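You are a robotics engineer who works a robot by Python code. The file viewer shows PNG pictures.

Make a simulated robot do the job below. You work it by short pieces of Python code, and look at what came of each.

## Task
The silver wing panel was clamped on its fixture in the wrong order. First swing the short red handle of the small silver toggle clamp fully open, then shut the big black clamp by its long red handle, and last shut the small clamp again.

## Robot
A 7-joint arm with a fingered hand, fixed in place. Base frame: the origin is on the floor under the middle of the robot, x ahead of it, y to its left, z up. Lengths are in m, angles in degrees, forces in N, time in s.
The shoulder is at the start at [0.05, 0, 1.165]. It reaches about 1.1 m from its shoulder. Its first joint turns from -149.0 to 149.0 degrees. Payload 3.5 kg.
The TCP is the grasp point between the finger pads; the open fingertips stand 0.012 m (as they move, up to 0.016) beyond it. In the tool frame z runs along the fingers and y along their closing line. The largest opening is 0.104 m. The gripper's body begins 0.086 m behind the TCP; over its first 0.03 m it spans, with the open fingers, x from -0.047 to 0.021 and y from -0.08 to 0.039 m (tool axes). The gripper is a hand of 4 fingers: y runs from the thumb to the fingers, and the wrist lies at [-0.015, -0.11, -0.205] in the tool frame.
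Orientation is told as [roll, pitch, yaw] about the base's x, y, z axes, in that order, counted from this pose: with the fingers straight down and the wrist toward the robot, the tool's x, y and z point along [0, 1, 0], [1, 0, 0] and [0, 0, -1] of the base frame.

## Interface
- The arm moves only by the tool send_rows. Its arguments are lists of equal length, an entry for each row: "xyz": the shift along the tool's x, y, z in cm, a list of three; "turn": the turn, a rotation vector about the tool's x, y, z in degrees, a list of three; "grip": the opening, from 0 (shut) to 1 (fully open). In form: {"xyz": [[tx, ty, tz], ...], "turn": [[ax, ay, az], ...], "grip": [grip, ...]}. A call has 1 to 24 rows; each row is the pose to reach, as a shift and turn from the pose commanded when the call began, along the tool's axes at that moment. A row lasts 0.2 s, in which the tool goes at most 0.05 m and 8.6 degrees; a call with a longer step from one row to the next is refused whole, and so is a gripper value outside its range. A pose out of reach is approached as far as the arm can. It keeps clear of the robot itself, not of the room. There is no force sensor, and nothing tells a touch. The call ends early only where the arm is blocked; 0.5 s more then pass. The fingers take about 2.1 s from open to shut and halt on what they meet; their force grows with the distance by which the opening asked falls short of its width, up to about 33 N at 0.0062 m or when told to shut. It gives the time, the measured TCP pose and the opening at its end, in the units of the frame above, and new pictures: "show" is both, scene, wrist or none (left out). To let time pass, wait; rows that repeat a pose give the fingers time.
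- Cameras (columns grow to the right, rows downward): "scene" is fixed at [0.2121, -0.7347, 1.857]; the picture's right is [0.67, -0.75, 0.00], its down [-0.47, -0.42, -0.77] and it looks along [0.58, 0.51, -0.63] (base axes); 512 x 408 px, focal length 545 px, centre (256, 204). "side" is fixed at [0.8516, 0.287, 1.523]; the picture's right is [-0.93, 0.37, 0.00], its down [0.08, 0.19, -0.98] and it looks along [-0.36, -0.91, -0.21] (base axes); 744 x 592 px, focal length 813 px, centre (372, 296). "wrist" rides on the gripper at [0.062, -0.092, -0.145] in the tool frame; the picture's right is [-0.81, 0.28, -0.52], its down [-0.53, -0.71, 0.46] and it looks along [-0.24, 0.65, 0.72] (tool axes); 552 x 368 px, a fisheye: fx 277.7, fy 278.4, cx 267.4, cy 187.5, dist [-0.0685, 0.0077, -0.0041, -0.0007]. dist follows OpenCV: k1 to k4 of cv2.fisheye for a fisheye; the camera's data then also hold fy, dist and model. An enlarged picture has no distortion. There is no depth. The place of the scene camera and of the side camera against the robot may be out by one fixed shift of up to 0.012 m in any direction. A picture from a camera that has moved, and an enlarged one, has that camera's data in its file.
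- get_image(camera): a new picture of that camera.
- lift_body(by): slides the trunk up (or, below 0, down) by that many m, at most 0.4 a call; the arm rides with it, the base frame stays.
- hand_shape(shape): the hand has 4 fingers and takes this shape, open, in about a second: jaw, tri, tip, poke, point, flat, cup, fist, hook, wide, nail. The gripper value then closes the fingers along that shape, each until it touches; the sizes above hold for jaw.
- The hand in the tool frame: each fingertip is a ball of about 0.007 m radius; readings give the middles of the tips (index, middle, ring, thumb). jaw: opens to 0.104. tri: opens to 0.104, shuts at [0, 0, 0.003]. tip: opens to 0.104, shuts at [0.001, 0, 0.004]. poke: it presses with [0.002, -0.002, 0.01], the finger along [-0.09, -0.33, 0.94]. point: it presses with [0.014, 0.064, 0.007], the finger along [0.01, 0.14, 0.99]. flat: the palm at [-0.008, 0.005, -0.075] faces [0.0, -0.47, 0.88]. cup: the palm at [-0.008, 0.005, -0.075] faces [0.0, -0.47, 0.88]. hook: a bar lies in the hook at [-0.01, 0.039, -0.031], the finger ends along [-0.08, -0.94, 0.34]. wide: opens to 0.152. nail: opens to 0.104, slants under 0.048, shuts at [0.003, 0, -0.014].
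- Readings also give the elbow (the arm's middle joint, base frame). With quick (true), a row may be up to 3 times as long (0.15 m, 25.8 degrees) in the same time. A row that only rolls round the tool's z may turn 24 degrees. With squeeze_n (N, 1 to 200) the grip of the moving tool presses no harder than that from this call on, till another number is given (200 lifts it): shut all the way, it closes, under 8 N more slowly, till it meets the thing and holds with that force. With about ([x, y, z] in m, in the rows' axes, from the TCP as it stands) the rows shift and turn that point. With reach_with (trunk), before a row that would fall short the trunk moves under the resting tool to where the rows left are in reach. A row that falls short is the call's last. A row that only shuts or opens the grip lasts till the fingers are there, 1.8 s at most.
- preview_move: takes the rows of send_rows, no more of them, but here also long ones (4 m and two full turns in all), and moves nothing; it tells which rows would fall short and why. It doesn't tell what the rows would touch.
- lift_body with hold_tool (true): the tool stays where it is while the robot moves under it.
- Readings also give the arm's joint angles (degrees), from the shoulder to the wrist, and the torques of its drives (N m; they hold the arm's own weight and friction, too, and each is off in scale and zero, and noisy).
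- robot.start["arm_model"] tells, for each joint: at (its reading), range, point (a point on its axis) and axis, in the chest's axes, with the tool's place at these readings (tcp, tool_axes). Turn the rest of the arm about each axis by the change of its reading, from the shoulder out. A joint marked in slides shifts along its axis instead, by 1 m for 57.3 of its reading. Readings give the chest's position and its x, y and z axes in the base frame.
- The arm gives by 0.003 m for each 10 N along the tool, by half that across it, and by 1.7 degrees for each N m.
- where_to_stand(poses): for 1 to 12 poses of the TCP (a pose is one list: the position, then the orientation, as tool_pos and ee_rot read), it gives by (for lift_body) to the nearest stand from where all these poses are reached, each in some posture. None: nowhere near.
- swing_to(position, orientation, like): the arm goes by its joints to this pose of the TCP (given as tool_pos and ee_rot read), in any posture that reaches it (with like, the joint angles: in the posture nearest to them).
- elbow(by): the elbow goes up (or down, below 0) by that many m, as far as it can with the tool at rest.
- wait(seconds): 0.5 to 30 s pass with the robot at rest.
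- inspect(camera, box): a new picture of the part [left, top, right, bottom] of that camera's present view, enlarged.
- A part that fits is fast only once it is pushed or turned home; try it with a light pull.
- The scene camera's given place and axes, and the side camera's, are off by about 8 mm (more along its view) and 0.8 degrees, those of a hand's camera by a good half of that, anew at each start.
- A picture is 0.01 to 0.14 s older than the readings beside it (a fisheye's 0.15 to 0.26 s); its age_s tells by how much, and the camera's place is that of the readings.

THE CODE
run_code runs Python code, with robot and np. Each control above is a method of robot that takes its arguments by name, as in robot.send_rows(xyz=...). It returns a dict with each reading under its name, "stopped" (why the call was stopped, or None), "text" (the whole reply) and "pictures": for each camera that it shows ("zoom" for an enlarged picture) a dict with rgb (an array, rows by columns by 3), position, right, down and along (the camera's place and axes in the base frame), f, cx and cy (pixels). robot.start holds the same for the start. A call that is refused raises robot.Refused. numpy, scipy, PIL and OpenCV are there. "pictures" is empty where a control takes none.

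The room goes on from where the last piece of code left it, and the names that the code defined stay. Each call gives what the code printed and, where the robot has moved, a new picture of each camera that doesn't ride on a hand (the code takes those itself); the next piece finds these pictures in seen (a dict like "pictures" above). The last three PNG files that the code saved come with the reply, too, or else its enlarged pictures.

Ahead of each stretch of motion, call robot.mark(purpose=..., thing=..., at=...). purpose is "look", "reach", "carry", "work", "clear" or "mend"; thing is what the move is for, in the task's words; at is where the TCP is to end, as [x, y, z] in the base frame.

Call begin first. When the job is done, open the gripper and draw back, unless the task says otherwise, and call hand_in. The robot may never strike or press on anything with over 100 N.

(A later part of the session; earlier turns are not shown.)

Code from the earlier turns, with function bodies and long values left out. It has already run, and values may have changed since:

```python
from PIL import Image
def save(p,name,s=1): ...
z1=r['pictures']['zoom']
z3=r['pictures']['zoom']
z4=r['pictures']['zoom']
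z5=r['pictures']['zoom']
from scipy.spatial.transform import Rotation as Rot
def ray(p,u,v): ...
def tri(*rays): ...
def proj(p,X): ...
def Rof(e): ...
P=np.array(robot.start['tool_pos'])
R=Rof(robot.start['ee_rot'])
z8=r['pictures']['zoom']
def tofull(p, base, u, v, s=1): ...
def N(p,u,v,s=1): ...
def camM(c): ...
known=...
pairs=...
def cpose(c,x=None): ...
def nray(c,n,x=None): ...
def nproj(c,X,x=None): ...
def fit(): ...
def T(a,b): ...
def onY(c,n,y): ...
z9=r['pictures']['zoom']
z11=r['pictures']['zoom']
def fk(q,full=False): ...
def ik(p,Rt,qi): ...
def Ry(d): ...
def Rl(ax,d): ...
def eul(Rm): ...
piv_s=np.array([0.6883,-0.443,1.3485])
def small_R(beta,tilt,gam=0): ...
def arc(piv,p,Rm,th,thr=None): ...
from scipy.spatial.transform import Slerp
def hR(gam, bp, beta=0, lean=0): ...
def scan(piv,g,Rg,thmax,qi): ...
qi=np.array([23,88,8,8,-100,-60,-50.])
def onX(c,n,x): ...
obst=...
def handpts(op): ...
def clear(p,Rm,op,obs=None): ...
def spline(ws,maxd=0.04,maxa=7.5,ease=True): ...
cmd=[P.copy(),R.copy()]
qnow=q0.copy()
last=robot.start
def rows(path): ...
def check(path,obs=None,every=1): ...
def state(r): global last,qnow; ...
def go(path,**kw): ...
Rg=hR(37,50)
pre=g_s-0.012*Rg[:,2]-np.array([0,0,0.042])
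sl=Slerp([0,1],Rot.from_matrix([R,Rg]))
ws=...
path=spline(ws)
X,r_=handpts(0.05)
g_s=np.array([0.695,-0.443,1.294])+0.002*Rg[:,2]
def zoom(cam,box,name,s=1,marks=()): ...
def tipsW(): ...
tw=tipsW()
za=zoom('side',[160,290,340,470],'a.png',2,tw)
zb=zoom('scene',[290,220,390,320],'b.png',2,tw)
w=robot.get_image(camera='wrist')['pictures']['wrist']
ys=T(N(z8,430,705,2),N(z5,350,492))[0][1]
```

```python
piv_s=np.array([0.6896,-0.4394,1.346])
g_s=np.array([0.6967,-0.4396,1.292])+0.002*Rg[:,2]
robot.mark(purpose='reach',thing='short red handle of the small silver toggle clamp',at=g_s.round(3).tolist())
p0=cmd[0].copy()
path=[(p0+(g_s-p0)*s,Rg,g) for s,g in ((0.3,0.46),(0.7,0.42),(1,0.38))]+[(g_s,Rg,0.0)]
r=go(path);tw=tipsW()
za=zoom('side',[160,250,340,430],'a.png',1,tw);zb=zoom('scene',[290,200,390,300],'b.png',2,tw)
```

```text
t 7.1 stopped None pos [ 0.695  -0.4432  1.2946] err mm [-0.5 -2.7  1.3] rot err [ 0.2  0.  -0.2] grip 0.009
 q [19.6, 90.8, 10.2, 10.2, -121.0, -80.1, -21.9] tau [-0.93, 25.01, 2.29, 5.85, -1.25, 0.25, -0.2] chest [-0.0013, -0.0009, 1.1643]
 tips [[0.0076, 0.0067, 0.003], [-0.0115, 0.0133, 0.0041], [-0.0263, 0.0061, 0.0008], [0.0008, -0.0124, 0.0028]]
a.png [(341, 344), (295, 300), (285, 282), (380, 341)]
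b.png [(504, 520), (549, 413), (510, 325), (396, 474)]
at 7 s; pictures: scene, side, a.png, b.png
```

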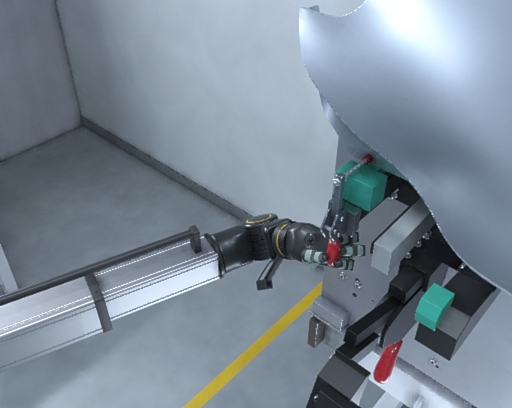

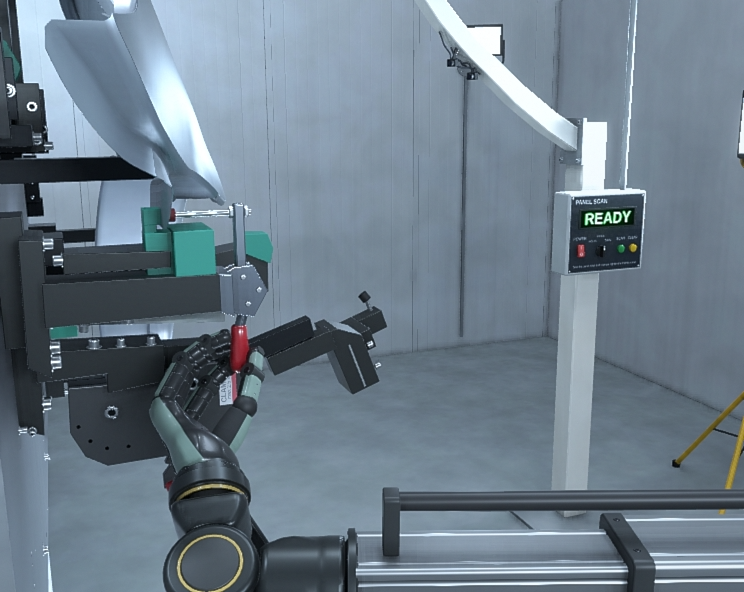

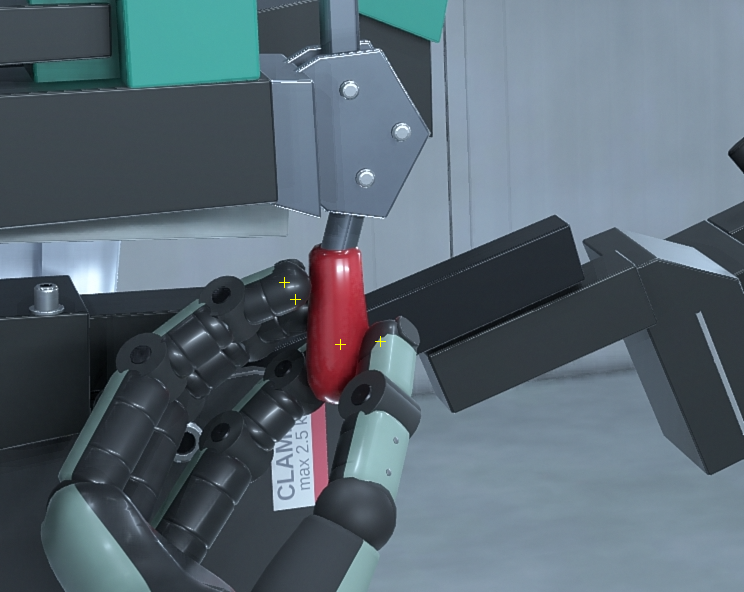

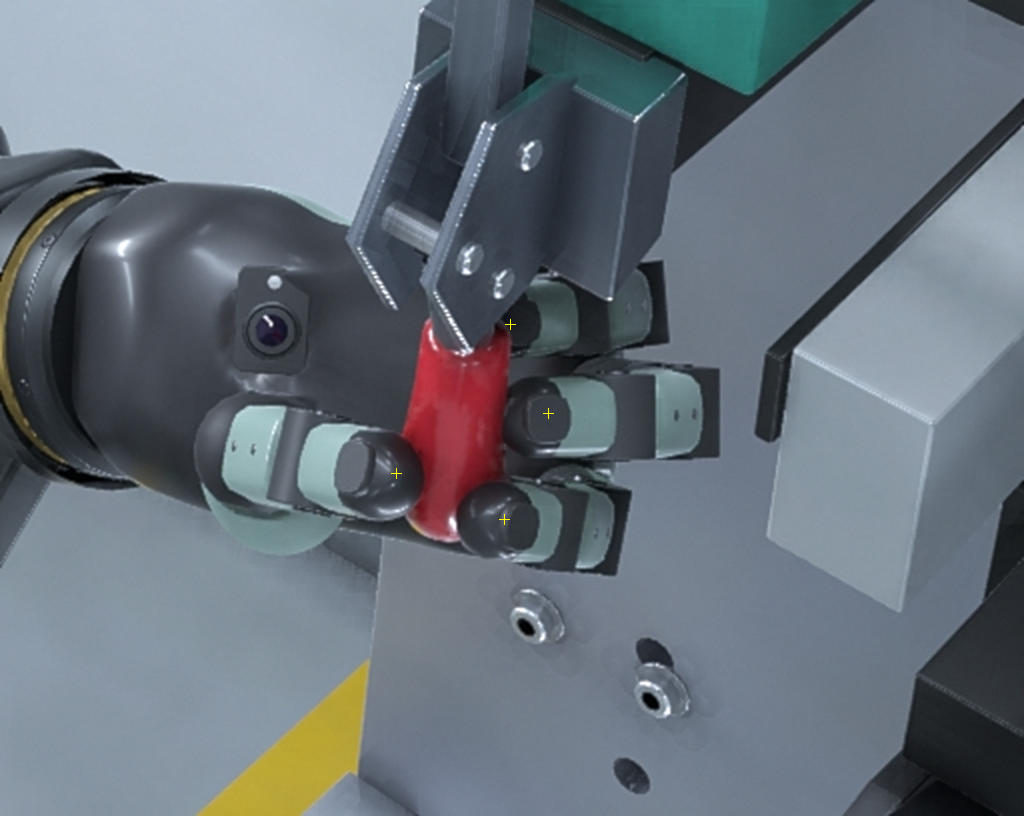

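```python
def sarc(ths,g=0.0): return [arc(piv_s,g_s,Rg,t)+(g,) for t in ths]
path=sarc([3,7,12,18,25,32,39,45,50])
robot.mark(purpose='work',thing='short red handle of the small silver toggle clamp',at=path[-1][0].round(3).tolist())
r=go(path);tw=tipsW()
za=zoom('side',[170,190,370,400],'a.png',2,tw);zb=zoom('scene',[260,160,390,290],'b.png',2,tw)
```

```text
t 9.5 stopped None pos [ 0.6541 -0.4466  1.3051] err mm [ 1.1 -6.1 -2.5] rot err [ 0.5  0.2 -0.5] grip 0.0
 q [24.6, 91.4, 6.1, 6.1, -122.1, -49.9, -62.9] tau [-4.86, 24.3, -8.38, -5.46, -2.42, -1.32, -0.2] chest [-0.0006, -0.0023, 1.1649]
 tips [[0.0057, 0.0064, 0.0038], [-0.0062, 0.0052, 0.0038], [-0.0287, 0.013, 0.0031], [0.0033, 0.0035, -0.002]]
a.png [(806, 822), (755, 826), (625, 854), (812, 850)]
b.png [(506, 714), (515, 670), (567, 614), (484, 710)]
at 9 s; pictures: scene, side, a.png, b.png
```

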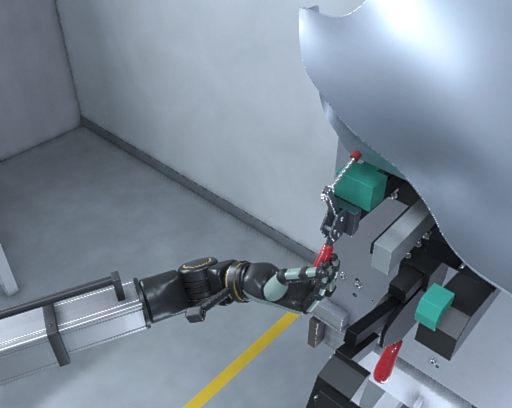

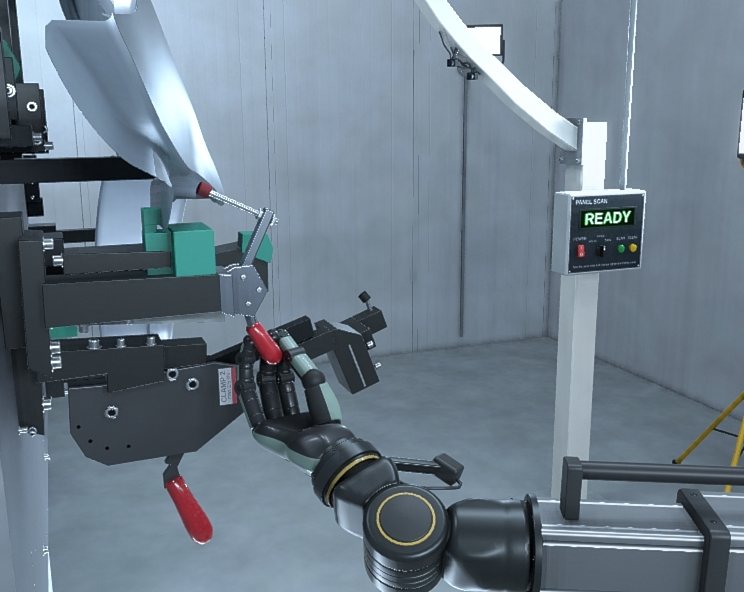

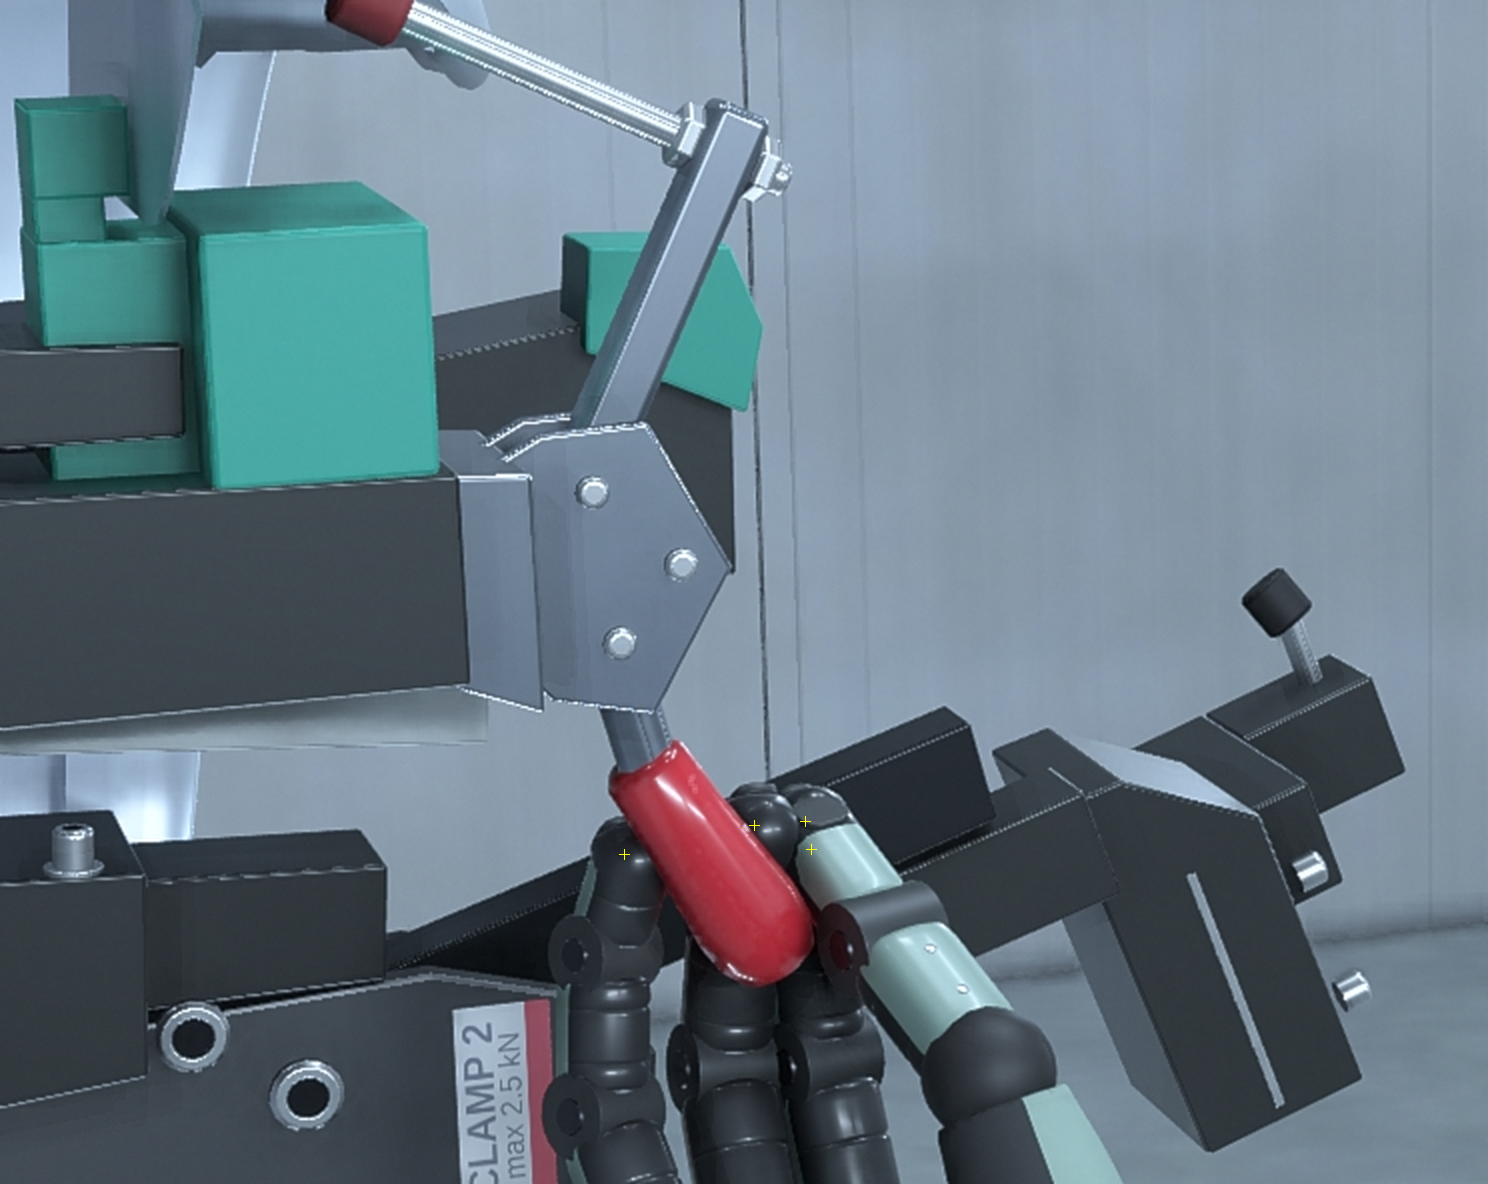

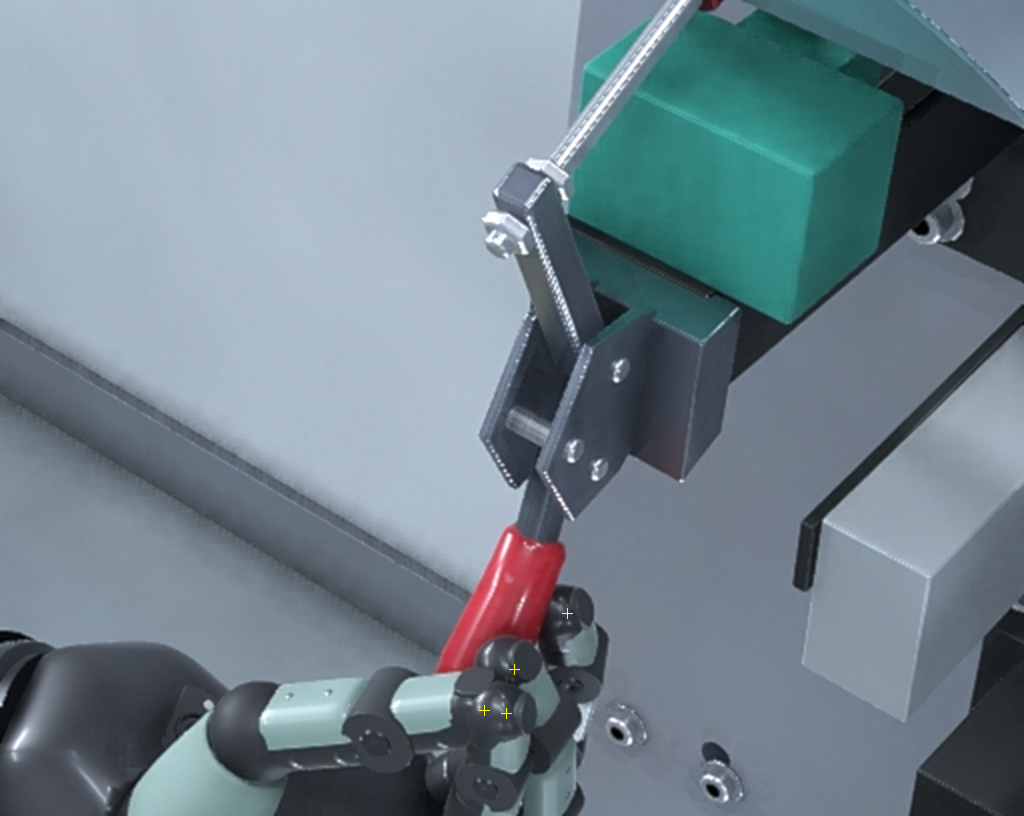

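```python
yh=-0.4394
def ang(a,b): # angle of a->b from straight down toward the robot
    d=b-a;return np.degrees(np.arctan2(-d[0],-d[2]))
n0=onY('D',N(z5,345,321),yh);b0=onY('D',N(z5,350,490),yh)
n1=onY('D',N(za,646,762,2),yh);b1=onY('D',N(za,757,928,2),yh)
print(n0,b0,ang(n0,b0),n1,b1,ang(n1,b1))
print('about rivet',ang(piv_s,b1)-ang(piv_s,b0),np.linalg.norm(b1-piv_s),np.linalg.norm(b0-piv_s),ang(piv_s,n1)-ang(piv_s,n0),np.linalg.norm(n1-piv_s),np.linalg.norm(n0-piv_s))
pa=np.array([0.6932,yh,1.372])
a0=onY('D',N(z1,431,85),yh);a1=onY('D',N(za,783,177,2),yh);print('arm',ang(pa,a1)-ang(pa,a0),a0,a1)
th=ang(piv_s,b1)-ang(piv_s,b0)
for X in tw:
    Y=piv_s+Ry(-th)@(X-piv_s);print('m,h,r mm',((np.array([0.6967-Y[0],Y[1]-yh,piv_s[2]-Y[2]]))*1000).round(1))
```

```text
[ 0.6964 -0.4394  1.3236] [ 0.6966 -0.4394  1.2869] -0.3122354895493208 [ 0.6833 -0.4394  1.3227] [ 0.6649 -0.4394  1.2914] 30.449542747131122
about rivet 31.095921948324623 0.05992703897240373 0.05951310779987899 32.016991900992 0.02413669405697483 0.023409399821439237
arm -24.420342608255595 [ 0.6805 -0.4394  1.431 ] [ 0.657  -0.4394  1.4208]
m,h,r mm [ 18.4 -16.2  54.8]
m,h,r mm [ 10.3 -10.8  47.9]
m,h,r mm [-11.   -8.2  37.5]
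m,h,r mm [ 16.1 -10.3  57.5]
at 9 s; pictures: none, as the robot has not moved
```

```python
def sarc(ths,g=0.0,dy=0): return [(arc(piv_s,g_s,Rg,t)[0]+np.array([0,dy,0]),arc(piv_s,g_s,Rg,t)[1],g) for t in ths]
path=sarc([54,60,66,72,77,81],dy=-0.001)
robot.mark(purpose='work',thing='short red handle of the small silver toggle clamp',at=path[-1][0].round(3).tolist())
r=go(path);tw=tipsW()
za=zoom('side',[190,190,370,380],'a.png',2,tw);zb=zoom('scene',[250,150,380,280],'b.png',2,tw)
```

```text
t 11.2 stopped None pos [ 0.639  -0.4462  1.3286] err mm [ 0.5 -4.7 -3.3] rot err [-0.1  0.4 -0.6] grip 0.0
 q [27.8, 98.4, 4.3, 4.3, -99.2, -32.5, -110.5] tau [-4.88, 23.99, -2.69, -0.53, -1.56, 0.8, -0.25] chest [-0.0008, -0.0024, 1.1649]
 tips [[0.0057, 0.0064, 0.0038], [-0.0072, 0.0039, 0.0024], [-0.0287, 0.013, 0.0031], [0.0033, 0.0035, -0.002]]
a.png [(838, 749), (791, 793), (675, 888), (857, 777)]
b.png [(535, 732), (532, 705), (578, 701), (507, 733)]
at 11 s; pictures: scene, side, a.png, b.png
```

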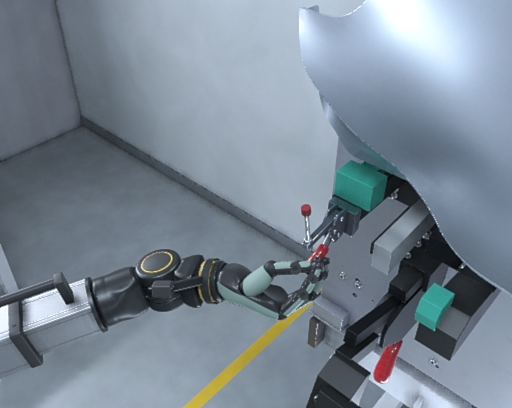

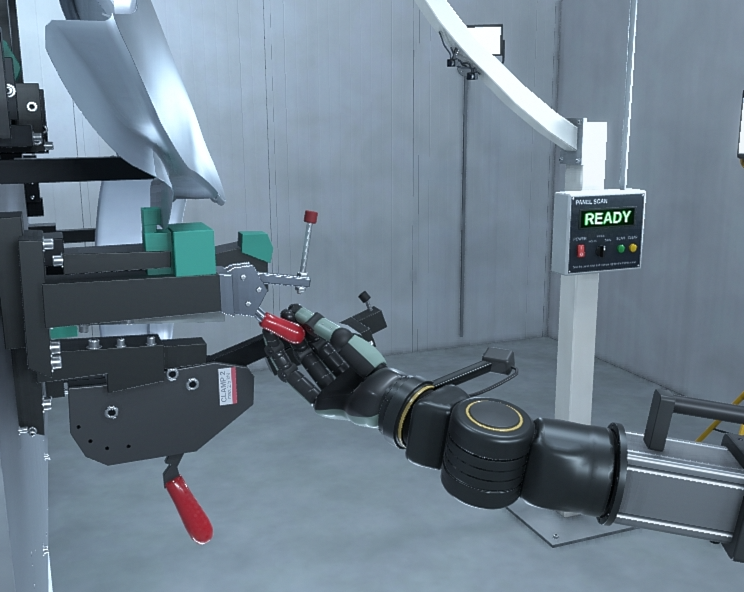

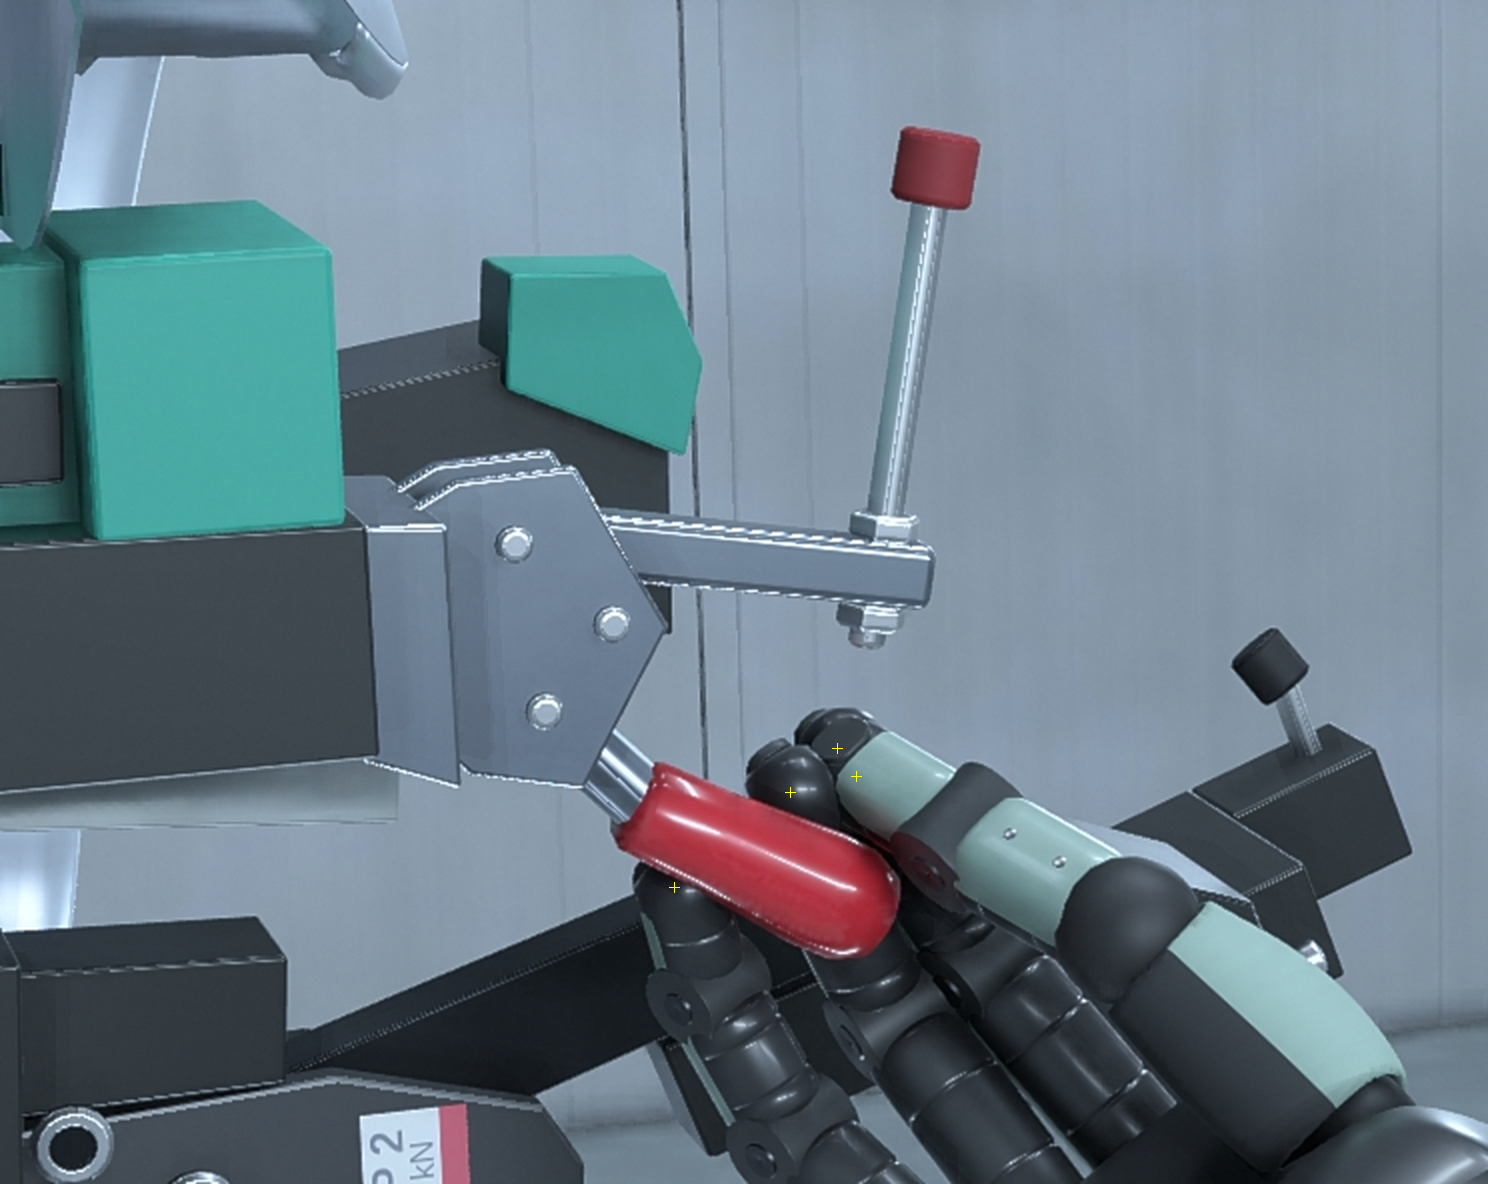

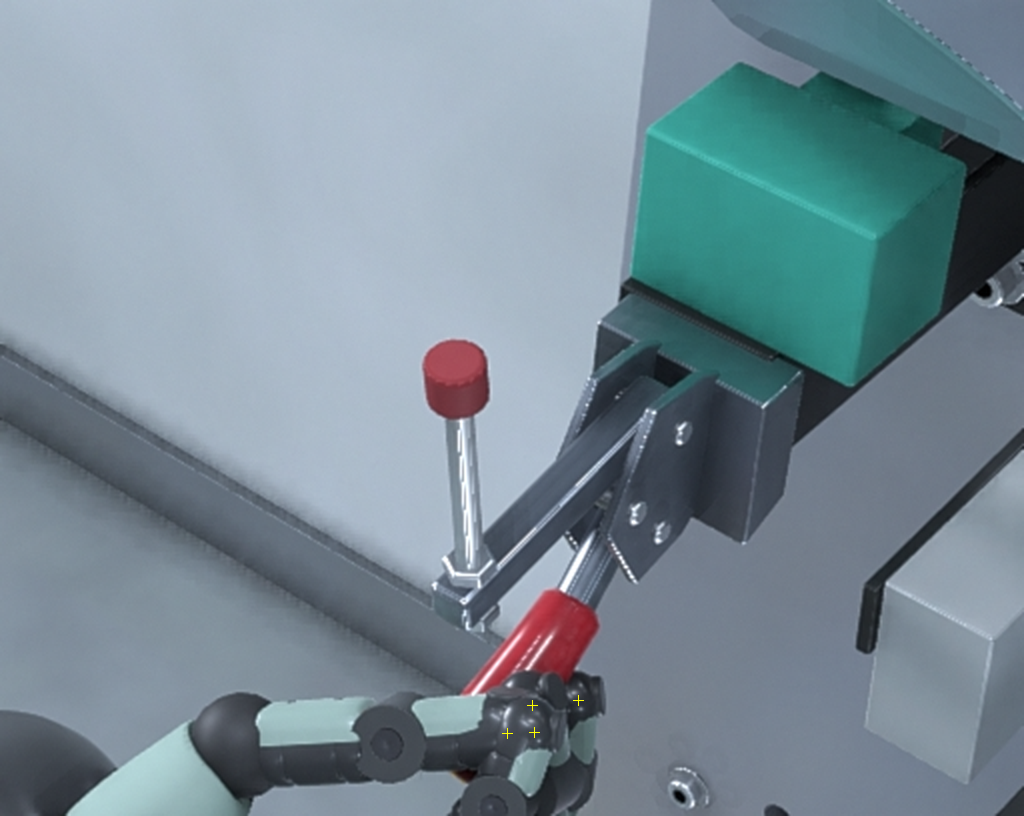

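```python
import cv2
def redmask(z):
    a=np.asarray(z['rgb']).astype(float);return ((a[...,0]>1.5*a[...,1])&(a[...,0]>1.3*a[...,2])&(a[...,0]>70)).astype(np.uint8)
def blobs(z,c,y,minA=150):
    m=cv2.morphologyEx(redmask(z),cv2.MORPH_CLOSE,np.ones((7,7),np.uint8));cs,_=cv2.findContours(m,cv2.RETR_EXTERNAL,cv2.CHAIN_APPROX_NONE);out=[]
    for k in cs:
        k=cv2.convexHull(k);M=cv2.moments(k)
        if M['m00']>minA: out.append((M['m00'],onY(c,N(z,M['m10']/M['m00'],M['m01']/M['m00']),y)))
    return sorted(out,key=lambda t:-t[0])
B0=blobs(z1,'D',yh);print(B0)
def small_state(z):
    B=blobs(z,'D',yh)
    hb=[b for a,b in B if b[2]<1.36 and b[2]>1.27][0];pb=[b for a,b in B if b[2]>1.38][0]
    return round(ang(piv_s,hb)-ang(piv_s,B0[0][1]),2),round((ang(pa,B0[1][1])-ang(pa,pb))%360,2),hb,pb
print(small_state(za))
b2=onY('D',N(za,836,893,2),yh);print('handle',ang(piv_s,b2)-ang(piv_s,b0))
a2=onY('D',N(za,866,640,2),yh);print('arm',(ang(pa,a0)-ang(pa,a2))%360,a2)
for X in tw: print(X.round(4),np.linalg.norm(X-a2).round(4))
```

```text
[(7927.0, array([ 0.6976, -0.4394,  1.2917])), (297.0, array([ 0.7523, -0.4394,  1.4314]))]
(np.float64(59.16), np.float64(98.26), array([ 0.6537, -0.4394,  1.3167]), array([ 0.6237, -0.4394,  1.4236]))
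handle 60.03931803934971
arm 98.46339836943939 [ 0.6363 -0.4394  1.3506]
[ 0.6368 -0.4552  1.3297] 0.0262
[ 0.6466 -0.4477  1.3251] 0.0287
[ 0.6658 -0.4472  1.3118] 0.0494
[ 0.6354 -0.4493  1.3264] 0.0261
at 11 s; pictures: none, as the robot has not moved
```

```python
path=sarc([84,86.5],dy=-0.001)
robot.mark(purpose='work',thing='short red handle of the small silver toggle clamp',at=path[-1][0].round(3).tolist())
r=go(path);tw=tipsW()
za=zoom('side',[190,190,370,380],'a.png',2,tw);print(small_state(za))
```

```text
t 12.0 stopped None pos [ 0.6402 -0.4453  1.3333] err mm [ 2.9 -3.8 -3.6] rot err [-0.1  0.5  0. ] grip 0.0
 q [28.3, 100.1, 4.2, 4.2, -90.7, -30.5, -123.2] tau [-2.62, 27.11, 0.02, 1.75, -1.63, 0.7, -0.13] chest [-0.0005, -0.002, 1.1649]
 tips [[0.0057, 0.0064, 0.0038], [-0.0077, 0.002, 0.0028], [-0.0294, 0.0151, 0.0027], [0.0033, 0.0035, -0.002]]
a.png [(830, 721), (786, 766), (676, 885), (851, 747)]
(np.float64(59.07), np.float64(98.26), array([ 0.6537, -0.4394,  1.3166]), array([ 0.6237, -0.4394,  1.4236]))
at 12 s; pictures: scene, side, a.png
```

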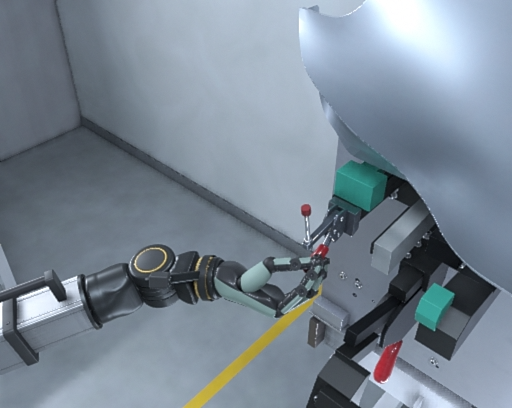

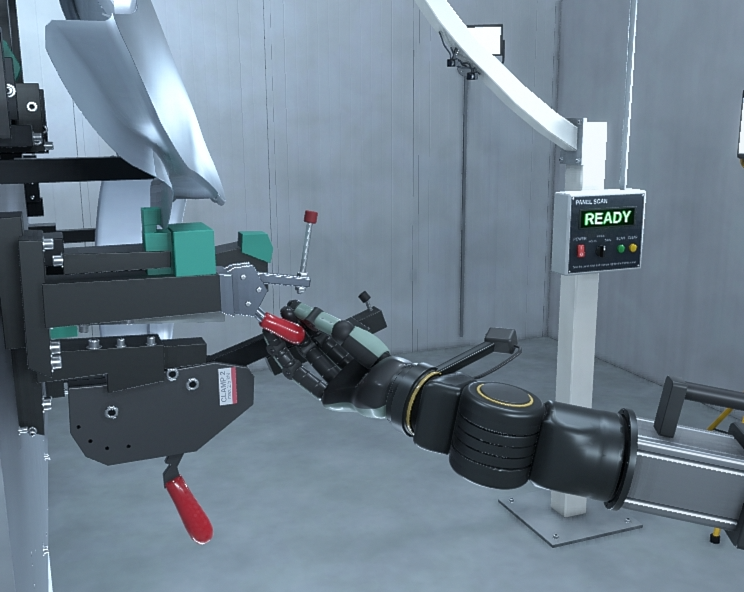

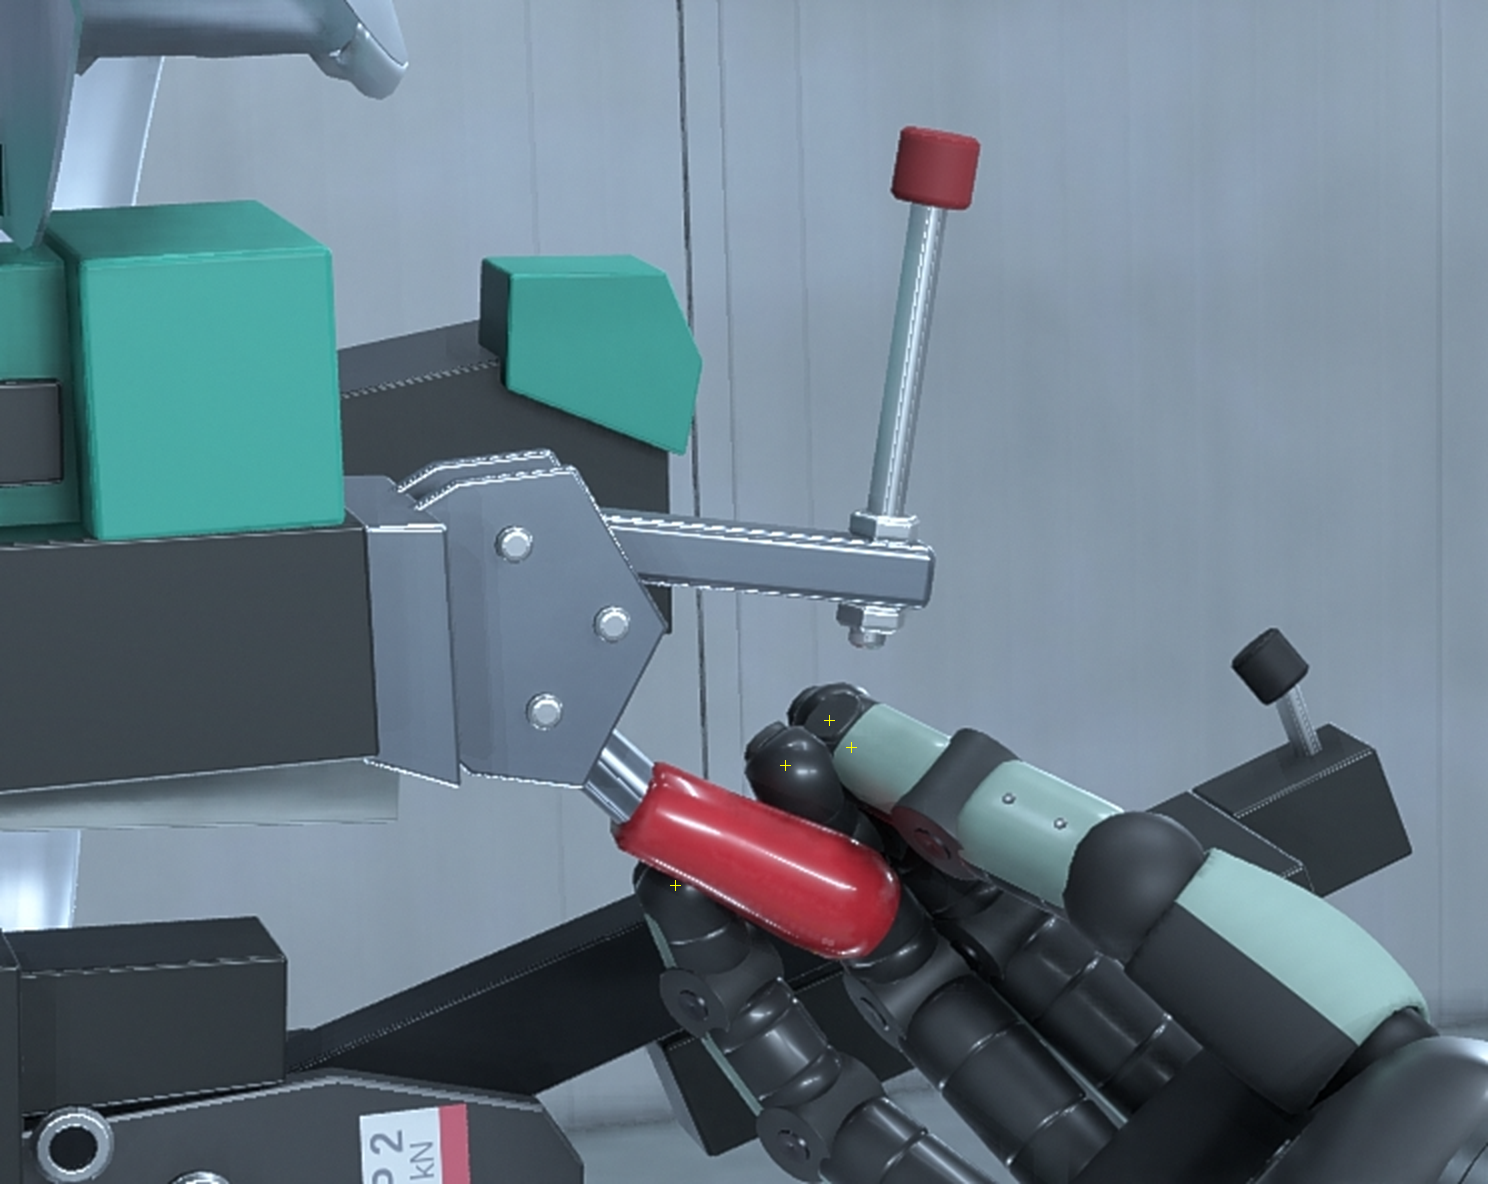

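```python
pc=np.array(last['tool_pos']);Rc=Rof(last['ee_rot'])
def ontool(c,n,x):
    o,d=nray(c,n);o=Rc.T@(o-pc);d=Rc.T@d;return (o+d*(x-o[0])/d[0]).round(4),d.round(2)
for n,uv,x in [('ring DIP',(690,1003),-0.037),('ring PIP',(790,1140),-0.037),('mid DIP',(877,1013),-0.017),('th IP',(930,845),-0.006),('th MCP',(1135,882),0.002)]: print(n,ontool('D',N(za,*uv,2),x))
zc=robot.inspect(camera='scene',box=[200,230,350,340])['pictures']['zoom'];save(zc,'c.png',2)
for n,uv in dict(b1=(297,547),b2=(547,388),b3=(630,430),c1=(720,345),c2=(885,400),c3=(882,515),c4=(650,708),c5=(280,767)).items(): print(n,onY('D',N(z3,*uv,2),-0.5245))
yb=-0.539
for n,uv in dict(tip=(460,541),bulge=(440,470),neck=(318,245),st=(325,120)).items(): print(n,onY('D',N(z11,*uv),yb))
print(T(N(z9,860,505,2),N(z11,440,475)))
```

```text
ring DIP (array([-0.037 ,  0.0269, -0.0108]), array([0.41, 0.91, 0.1 ]))
ring PIP (array([-0.037 ,  0.0391, -0.0362]), array([0.4 , 0.91, 0.07]))
mid DIP (array([-0.017 ,  0.0252, -0.0328]), array([0.43, 0.9 , 0.08]))
th IP (array([-0.006 , -0.0083, -0.023 ]), array([0.46, 0.88, 0.09]))
th MCP (array([ 0.002 , -0.0297, -0.051 ]), array([0.48, 0.88, 0.06]))
b1 [ 0.8126 -0.5245  1.2226]
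b2 [ 0.7503 -0.5245  1.2562]
b3 [ 0.7304 -0.5245  1.2427]
c1 [ 0.7067 -0.5245  1.2626]
c2 [ 0.6645 -0.5245  1.2428]
c3 [ 0.6663 -0.5245  1.2113]
c4 [ 0.7289 -0.5245  1.1669]
c5 [ 0.8205 -0.5245  1.1655]
tip [ 0.7249 -0.539   1.0487]
bulge [ 0.7288 -0.539   1.0678]
neck [ 0.7537 -0.539   1.1293]
st [ 0.7506 -0.539   1.1595]
(array([ 0.7285, -0.5407,  1.0656]), [0.0, 0.0])
at 12 s; pictures: c.png
```

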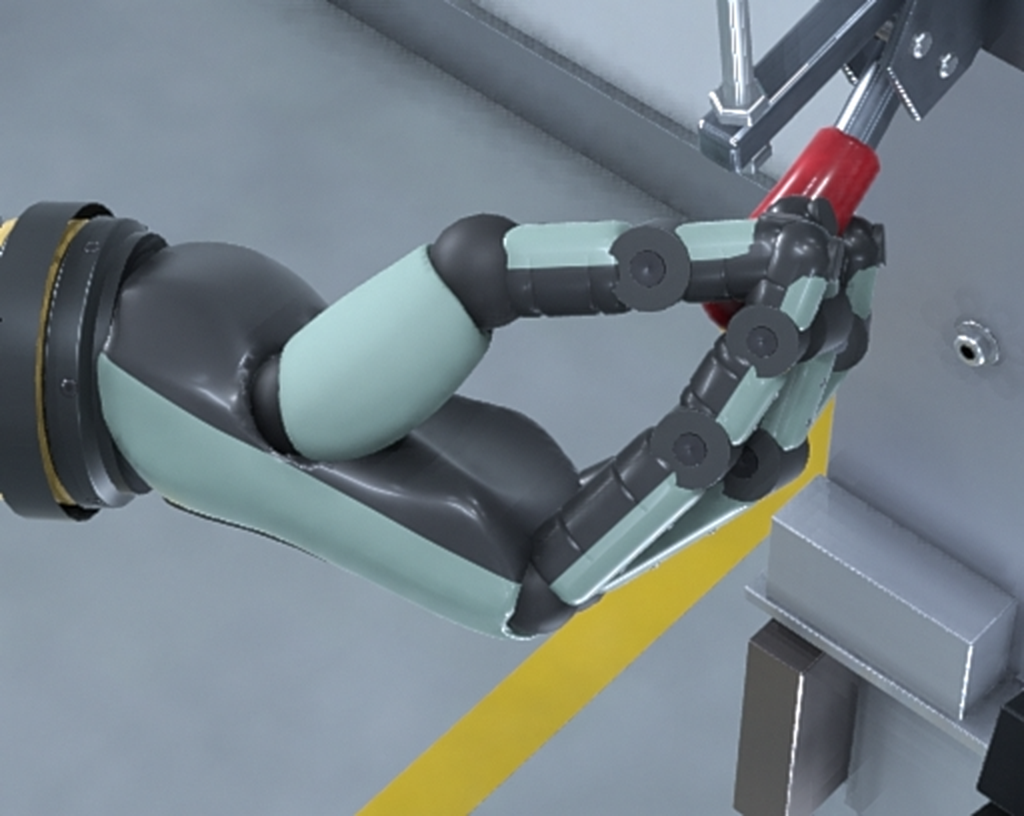

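```python
for n,uv,x in [('idx tip',(800,250),0.006),('idx DIP',(762,342),0.015),('idx PIP',(688,448),0.016),('idx MCP',(548,595),0.016),('th IP',(648,268),0.012),('th MCP',(477,268),0.005),('palm',(470,400),-0.02),('palm2',(560,450),-0.02),('th base',(330,430),0.01),('mid PIP',(745,462),-0.002)]: print(n,ontool('S',N(zc,*uv,2),x))
yb=-0.5400
bul=np.array([0.7285,yb,1.066]);neck=np.array([0.7537,yb,1.129]);ab=(neck-bul)/np.linalg.norm(neck-bul);lean=np.degrees(np.arctan2(ab[0],ab[2]));print(lean)
obs2=dict(obst);obs2['smhandle']=([0.635,-0.45,1.30],[0.69,-0.43,1.345]);obs2['smarm']=([0.615,-0.447,1.349],[0.69,-0.432,1.43])
obs2['big']=([0.664,-0.556,1.165],[0.88,-0.522,1.30])
obs3={k:v for k,v in obs2.items() if k not in('bighandle','bigarm','big')}
for gam,bp in ((60,90),(70,90),(70,80),(80,90)):
    Rb_=hR(gam,bp,0,lean);hp=bul+0.02*ab;g=hp-Rb_@np.array([-0.011,0.012,-0.036])
    print(gam,bp,g.round(3),Rb_[:,2].round(2),clear(g,Rb_,0.06,obs3),clear(g-0.07*Rb_[:,2],Rb_,0.06,obs3))
    for pv in ([0.7304,yb,1.2427],[0.8126,yb,1.2226]):
        Q=scan(np.array(pv),g,Rb_,90,qi);print('   ',Q[0].round(),Q[9].round(),Q[-1].round(),[clear(*arc(np.array(pv),g,Rb_,t),0.01,obs3)[:2] for t in (60,75,90)])
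```

```text
idx tip (array([0.006 , 0.0036, 0.003 ]), array([-0.95,  0.14, -0.27]))
idx DIP (array([ 0.015 ,  0.0123, -0.0117]), array([-0.95,  0.15, -0.29]))
idx PIP (array([ 0.016 ,  0.0205, -0.0363]), array([-0.93,  0.16, -0.32]))
idx MCP (array([ 0.016 ,  0.0281, -0.0779]), array([-0.91,  0.17, -0.37]))
th IP (array([ 0.012 , -0.0115, -0.0214]), array([-0.95,  0.12, -0.3 ]))
th MCP (array([ 0.005 , -0.0305, -0.0514]), array([-0.94,  0.09, -0.34]))
palm (array([-0.02  , -0.0073, -0.0794]), array([-0.93,  0.11, -0.36]))
palm2 (array([-0.02  ,  0.0118, -0.0707]), array([-0.93,  0.14, -0.35]))
th base (array([ 0.01  , -0.0226, -0.0952]), array([-0.92,  0.1 , -0.39]))
mid PIP (array([-0.002 ,  0.0323, -0.035 ]), array([-0.93,  0.17, -0.31]))
21.80140948635183
60 90 [ 0.705 -0.565  1.085] [-0.46 -0.87  0.19] (0.065, 'plate', 21) (0.032, 'plate', 21)
    [ 26.  85.  10.  10. -90. -57. -17.] [ 30.  89.   7.   7. -83. -57. -69.] [  32.   98.    7.    7.  -78.  -62. -125.] [(0.08, 'smhandle'), (0.051, 'smhandle'), (0.022, 'smhandle')]
    [ 26.  85.  10.  10. -90. -57. -17.] [ 29.  93.   8.   8. -81. -59. -74.] [  28.  102.   10.   10.  -78.  -67. -128.] [(0.014, 'smhandle'), (-0.026, 'smhandle'), (-0.05, 'smhandle')]
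70 90 [ 0.71  -0.57   1.083] [-0.32 -0.94  0.13] (0.076, 'plate', 21) (0.054, 'plate', 21)
    [ 28.  86.   9.   9. -86. -46. -21.] [ 31.  91.   7.   7. -69. -54. -80.] [  32.  101.    7.    7.  -68.  -69. -131.] [(0.06, 'smhandle'), (0.033, 'smhandle'), (0.004, 'smhandle')]
    [ 28.  86.   9.   9. -86. -46. -21.] [ 30.  96.   8.   8. -67. -57. -84.] [  28.  104.   10.   10.  -69.  -74. -133.] [(-0.006, 'smhandle'), (-0.046, 'smhandle'), (-0.054, 'smhandle')]
70 80 [ 0.712 -0.571  1.089] [-0.25 -0.93  0.29] (0.08, 'plate', 21) (0.063, 'plate', 21)
    [ 29.  83.   9.   9. -99. -43. -16.] [ 33.  90.   7.   7. -71. -44. -84.] [  33.  102.    7.    7.  -61.  -63. -142.] [(0.07, 'smhandle'), (0.041, 'smhandle'), (0.014, 'smhandle')]
    [ 29.  83.   9.   9. -99. -43. -16.] [ 31.  95.   8.   8. -68. -48. -89.] [  29.  106.   10.   10.  -62.  -69. -143.] [(-0.004, 'smhandle'), (-0.048, 'smhandle'), (-0.054, 'smhandle')]
80 90 [ 0.715 -0.573  1.081] [-0.16 -0.98  0.06] (0.086, 'plate', 10) (0.075, 'plate', 10)
    [ 30.  87.   9.   9. -78. -35. -28.] [ 33.  94.   7.   7. -55. -53. -91.] [  32.  103.    8.    8.  -60.  -77. -136.] [(0.036, 'smhandle'), (0.011, 'smhandle'), (-0.011, 'smhandle')]
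    [ 30.  87.   9.   9. -78. -35. -28.] [ 31.  98.   8.   8. -53. -57. -94.] [  28.  106.   11.   11.  -61.  -82. -136.] [(-0.025, 'smhandle'), (-0.055, 'smhandle'), (-0.055, 'smclamp')]
at 12 s; pictures: none, as the robot has not moved
```

```python
def handpts(op):
    h=op/2+0.007;L=[]
    for x,pip in ((0.006,0.0205),(-0.011,0.032),(-0.028,0.034)):
        J=np.array([[x,h,0.003],[x,0.85*h+0.009+(pip-0.02)*0.4,-0.012],[x,pip+0.52*(h-0.007),-0.036],[x*1.3,0.028,-0.078]])
        for a,b,n in ((0,1,1),(1,2,2),(2,3,3)):
            for s in np.arange(n)/n: L.append((J[a]+(J[b]-J[a])*s,0.0085))
        L.append((J[3],0.011))
    J=np.array([[0,-h,0.003],[0.003,-0.72*h-0.013,-0.021],[0.005,-0.033-0.25*h,-0.051],[0.005,-0.025,-0.095]])
    for a,b,n,rr in ((0,1,2,0.008),(1,2,2,0.009),(2,3,2,0.014)):
        for s in np.arange(n)/n: L.append((J[a]+(J[b]-J[a])*s,rr))
    for x in (-0.035,0.01):
        for y,z in ((0.02,-0.085),(-0.02,-0.097),(-0.06,-0.11),(-0.01,-0.125)): L.append(([x,y,z],0.014))
    for s in (0,0.5,1): L.append((np.array([-0.015,-0.06,-0.14])*(1-s)+s*np.array([-0.015,-0.11,-0.205]),0.04+0.015*s))
    L.append(([0.062,-0.092,-0.145],0.025))
    return np.array([l[0] for l in L],float),np.array([l[1] for l in L])
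def capd(p,Rm,op,a,b,rad):
    X,rr=handpts(op);X=p+X@Rm.T;a=np.array(a);b=np.array(b);t=np.clip((X-a)@(b-a)/((b-a)@(b-a)+1e-12),0,1)
    d=np.linalg.norm(X-a-t[:,None]*(b-a),axis=1)-rr-rad;return round(float(d.min()),4),int(d.argmin())
sh_n=piv_s+Ry(60)@(n0-piv_s);sh_b=piv_s+Ry(60)@(b0-piv_s);out=Ry(60)@np.array([0,0,-1.])
Rb=hR(62,90,0,lean);hp=bul+0.021*ab;hoff=np.array([-0.011,0.005,-0.046]);g_b=hp-Rb@hoff;print(g_b)
def sa(t,o,g,d=(0,0,0)):
    p,Rm=arc(piv_s,g_s,Rg,t);return (p+o*out+np.array([0,-0.001,0])+np.array(d),Rm,g)
rel=[sa(83,0.003,0.12),sa(81,0.010,0.24),sa(80,0.022,0.34),sa(78,0.040,0.42)]
slb=Slerp([0,1],Rot.from_matrix([rel[-1][1],Rb]))
preb=g_b-0.078*Rb[:,2]+0.003*Rb[:,1]
ws=[rel[-1],(np.array([0.588,-0.43,1.265]),slb(0.17).as_matrix(),0.55),(np.array([0.64,-0.43,1.15]),slb(0.6).as_matrix(),0.65),(np.array([0.722,-0.468,1.075]),slb(0.95).as_matrix(),0.65),(preb,Rb,0.65),(g_b-0.03*Rb[:,2]+0.002*Rb[:,1],Rb,0.62),(g_b,Rb,0.55)]
mid=spline(ws,maxd=0.035,ease=False)
path=rel+mid[:-1]+[((mid[-2][0]*0.3+mid[-1][0]*0.7),Rb,0.57),mid[-1]];print(len(path))
obs4={k:v for k,v in obs2.items() if k not in('bighandle','smhandle','smarm')}
q=qnow.copy()
for p,Rm,g in path:
    q,e=ik(p,Rm,q);print(p.round(3),round(g,2),q.round(),clear(p,Rm,g*0.104,obs4),'sm',capd(p,Rm,g*0.104,sh_n,sh_b,0.009),'stud',capd(p,Rm,g*0.104,a2+[0,0,0.004],a2+[0,0,0.02],0.005),'big',capd(p,Rm,g*0.104,bul,neck+0.03*ab,0.014))
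```

```text
[ 0.70806383 -0.57826823  1.0849448 ]
21
[ 0.635 -0.442  1.332] 0.12 [  28.   99.    4.    4.  -96.  -31. -115.] (0.013, 'smclamp', 14) sm (-0.0107, 14) stud (0.0013, 21) big (0.1731, 17)
[ 0.63  -0.442  1.327] 0.24 [  28.   98.    4.    4.  -99.  -32. -110.] (0.022, 'smclamp', 14) sm (-0.004, 14) stud (0.0066, 21) big (0.1698, 17)
[ 0.62  -0.442  1.32 ] 0.34 [  29.   97.    4.    4. -102.  -32. -106.] (0.035, 'smclamp', 14) sm (0.0015, 14) stud (0.0168, 21) big (0.1702, 17)
[ 0.605 -0.442  1.309] 0.42 [  29.   96.    3.    3. -106.  -32. -100.] (0.052, 'smclamp', 14) sm (0.0135, 14) stud (0.034, 21) big (0.1725, 16)
[ 0.595 -0.436  1.289] 0.48 [  28.   94.    3.    3. -108.  -36.  -91.] (0.058, 'bigarm', 0) sm (0.0315, 14) stud (0.0559, 21) big (0.1685, 15)
[ 0.589 -0.431  1.268] 0.54 [  26.   92.    3.    3. -109.  -40.  -83.] (0.061, 'bigarm', 0) sm (0.0506, 14) stud (0.0763, 21) big (0.1636, 15)
[ 0.588 -0.428  1.247] 0.57 [  25.   90.    3.    3. -109.  -44.  -75.] (0.064, 'bigarm', 0) sm (0.0657, 21) stud (0.094, 21) big (0.1563, 15)
[ 0.593 -0.427  1.225] 0.59 [  24.   88.    4.    4. -108.  -48.  -68.] (0.066, 'bigarm', 0) sm (0.0757, 21) stud (0.1098, 21) big (0.1445, 15)
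[ 0.603 -0.427  1.203] 0.6 [  22.   86.    4.    4. -107.  -52.  -61.] (0.07, 'bigarm', 0) sm (0.0863, 21) stud (0.1254, 21) big (0.1295, 15)
[ 0.617 -0.428  1.182] 0.62 [  21.   85.    5.    5. -105.  -55.  -54.] (0.065, 'big', 7) sm (0.099, 21) stud (0.1417, 21) big (0.1135, 15)
[ 0.631 -0.429  1.161] 0.64 [  20.   84.    6.    6. -103.  -57.  -48.] (0.065, 'big', 7) sm (0.114, 21) stud (0.1592, 21) big (0.0987, 15)
[ 0.646 -0.43   1.142] 0.65 [  19.   84.    6.    6. -101.  -60.  -42.] (0.07, 'big', 14) sm (0.1311, 21) stud (0.1778, 21) big (0.087, 14)
[ 0.661 -0.432  1.123] 0.65 [ 18.  83.   7.   7. -99. -61. -36.] (0.075, 'big', 14) sm (0.1495, 21) stud (0.1971, 21) big (0.076, 14)
[ 0.677 -0.436  1.106] 0.65 [ 18.  83.   7.   7. -96. -63. -30.] (0.079, 'big', 14) sm (0.1683, 21) stud (0.2164, 21) big (0.0635, 0)
[ 0.696 -0.445  1.089] 0.65 [ 18.  83.   8.   8. -94. -63. -25.] (0.081, 'big', 14) sm (0.1873, 21) stud (0.2358, 21) big (0.0495, 0)
[ 0.719 -0.464  1.076] 0.65 [ 19.  83.   9.   9. -92. -62. -20.] (0.075, 'plate', 20) sm (0.2055, 21) stud (0.254, 21) big (0.0347, 0)
[ 0.739 -0.49   1.071] 0.65 [ 20.  84.  10.  10. -90. -61. -17.] (0.055, 'plate', 20) sm (0.2194, 21) stud (0.2671, 21) big (0.0279, 0)
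[ 0.742 -0.522  1.072] 0.64 [ 22.  84.  10.  10. -90. -59. -16.] (0.052, 'plate', 20) sm (0.2145, 29) stud (0.2599, 29) big (0.0212, 21)
[ 0.725 -0.55   1.078] 0.62 [ 25.  85.  10.  10. -90. -57. -17.] (0.065, 'big', 21) sm (0.1964, 36) stud (0.2416, 36) big (0.0166, 2)
[ 0.713 -0.57   1.083] 0.57 [ 27.  85.  10.  10. -90. -55. -18.] (0.059, 'big', 27) sm (0.1825, 36) stud (0.2287, 37) big (0.0092, 3)
[ 0.708 -0.578  1.085] 0.55 [ 27.  85.  10.  10. -90. -54. -18.] (0.056, 'big', 27) sm (0.1769, 36) stud (0.2226, 37) big (0.0057, 4)
at 12 s; pictures: none, as the robot has not moved
```

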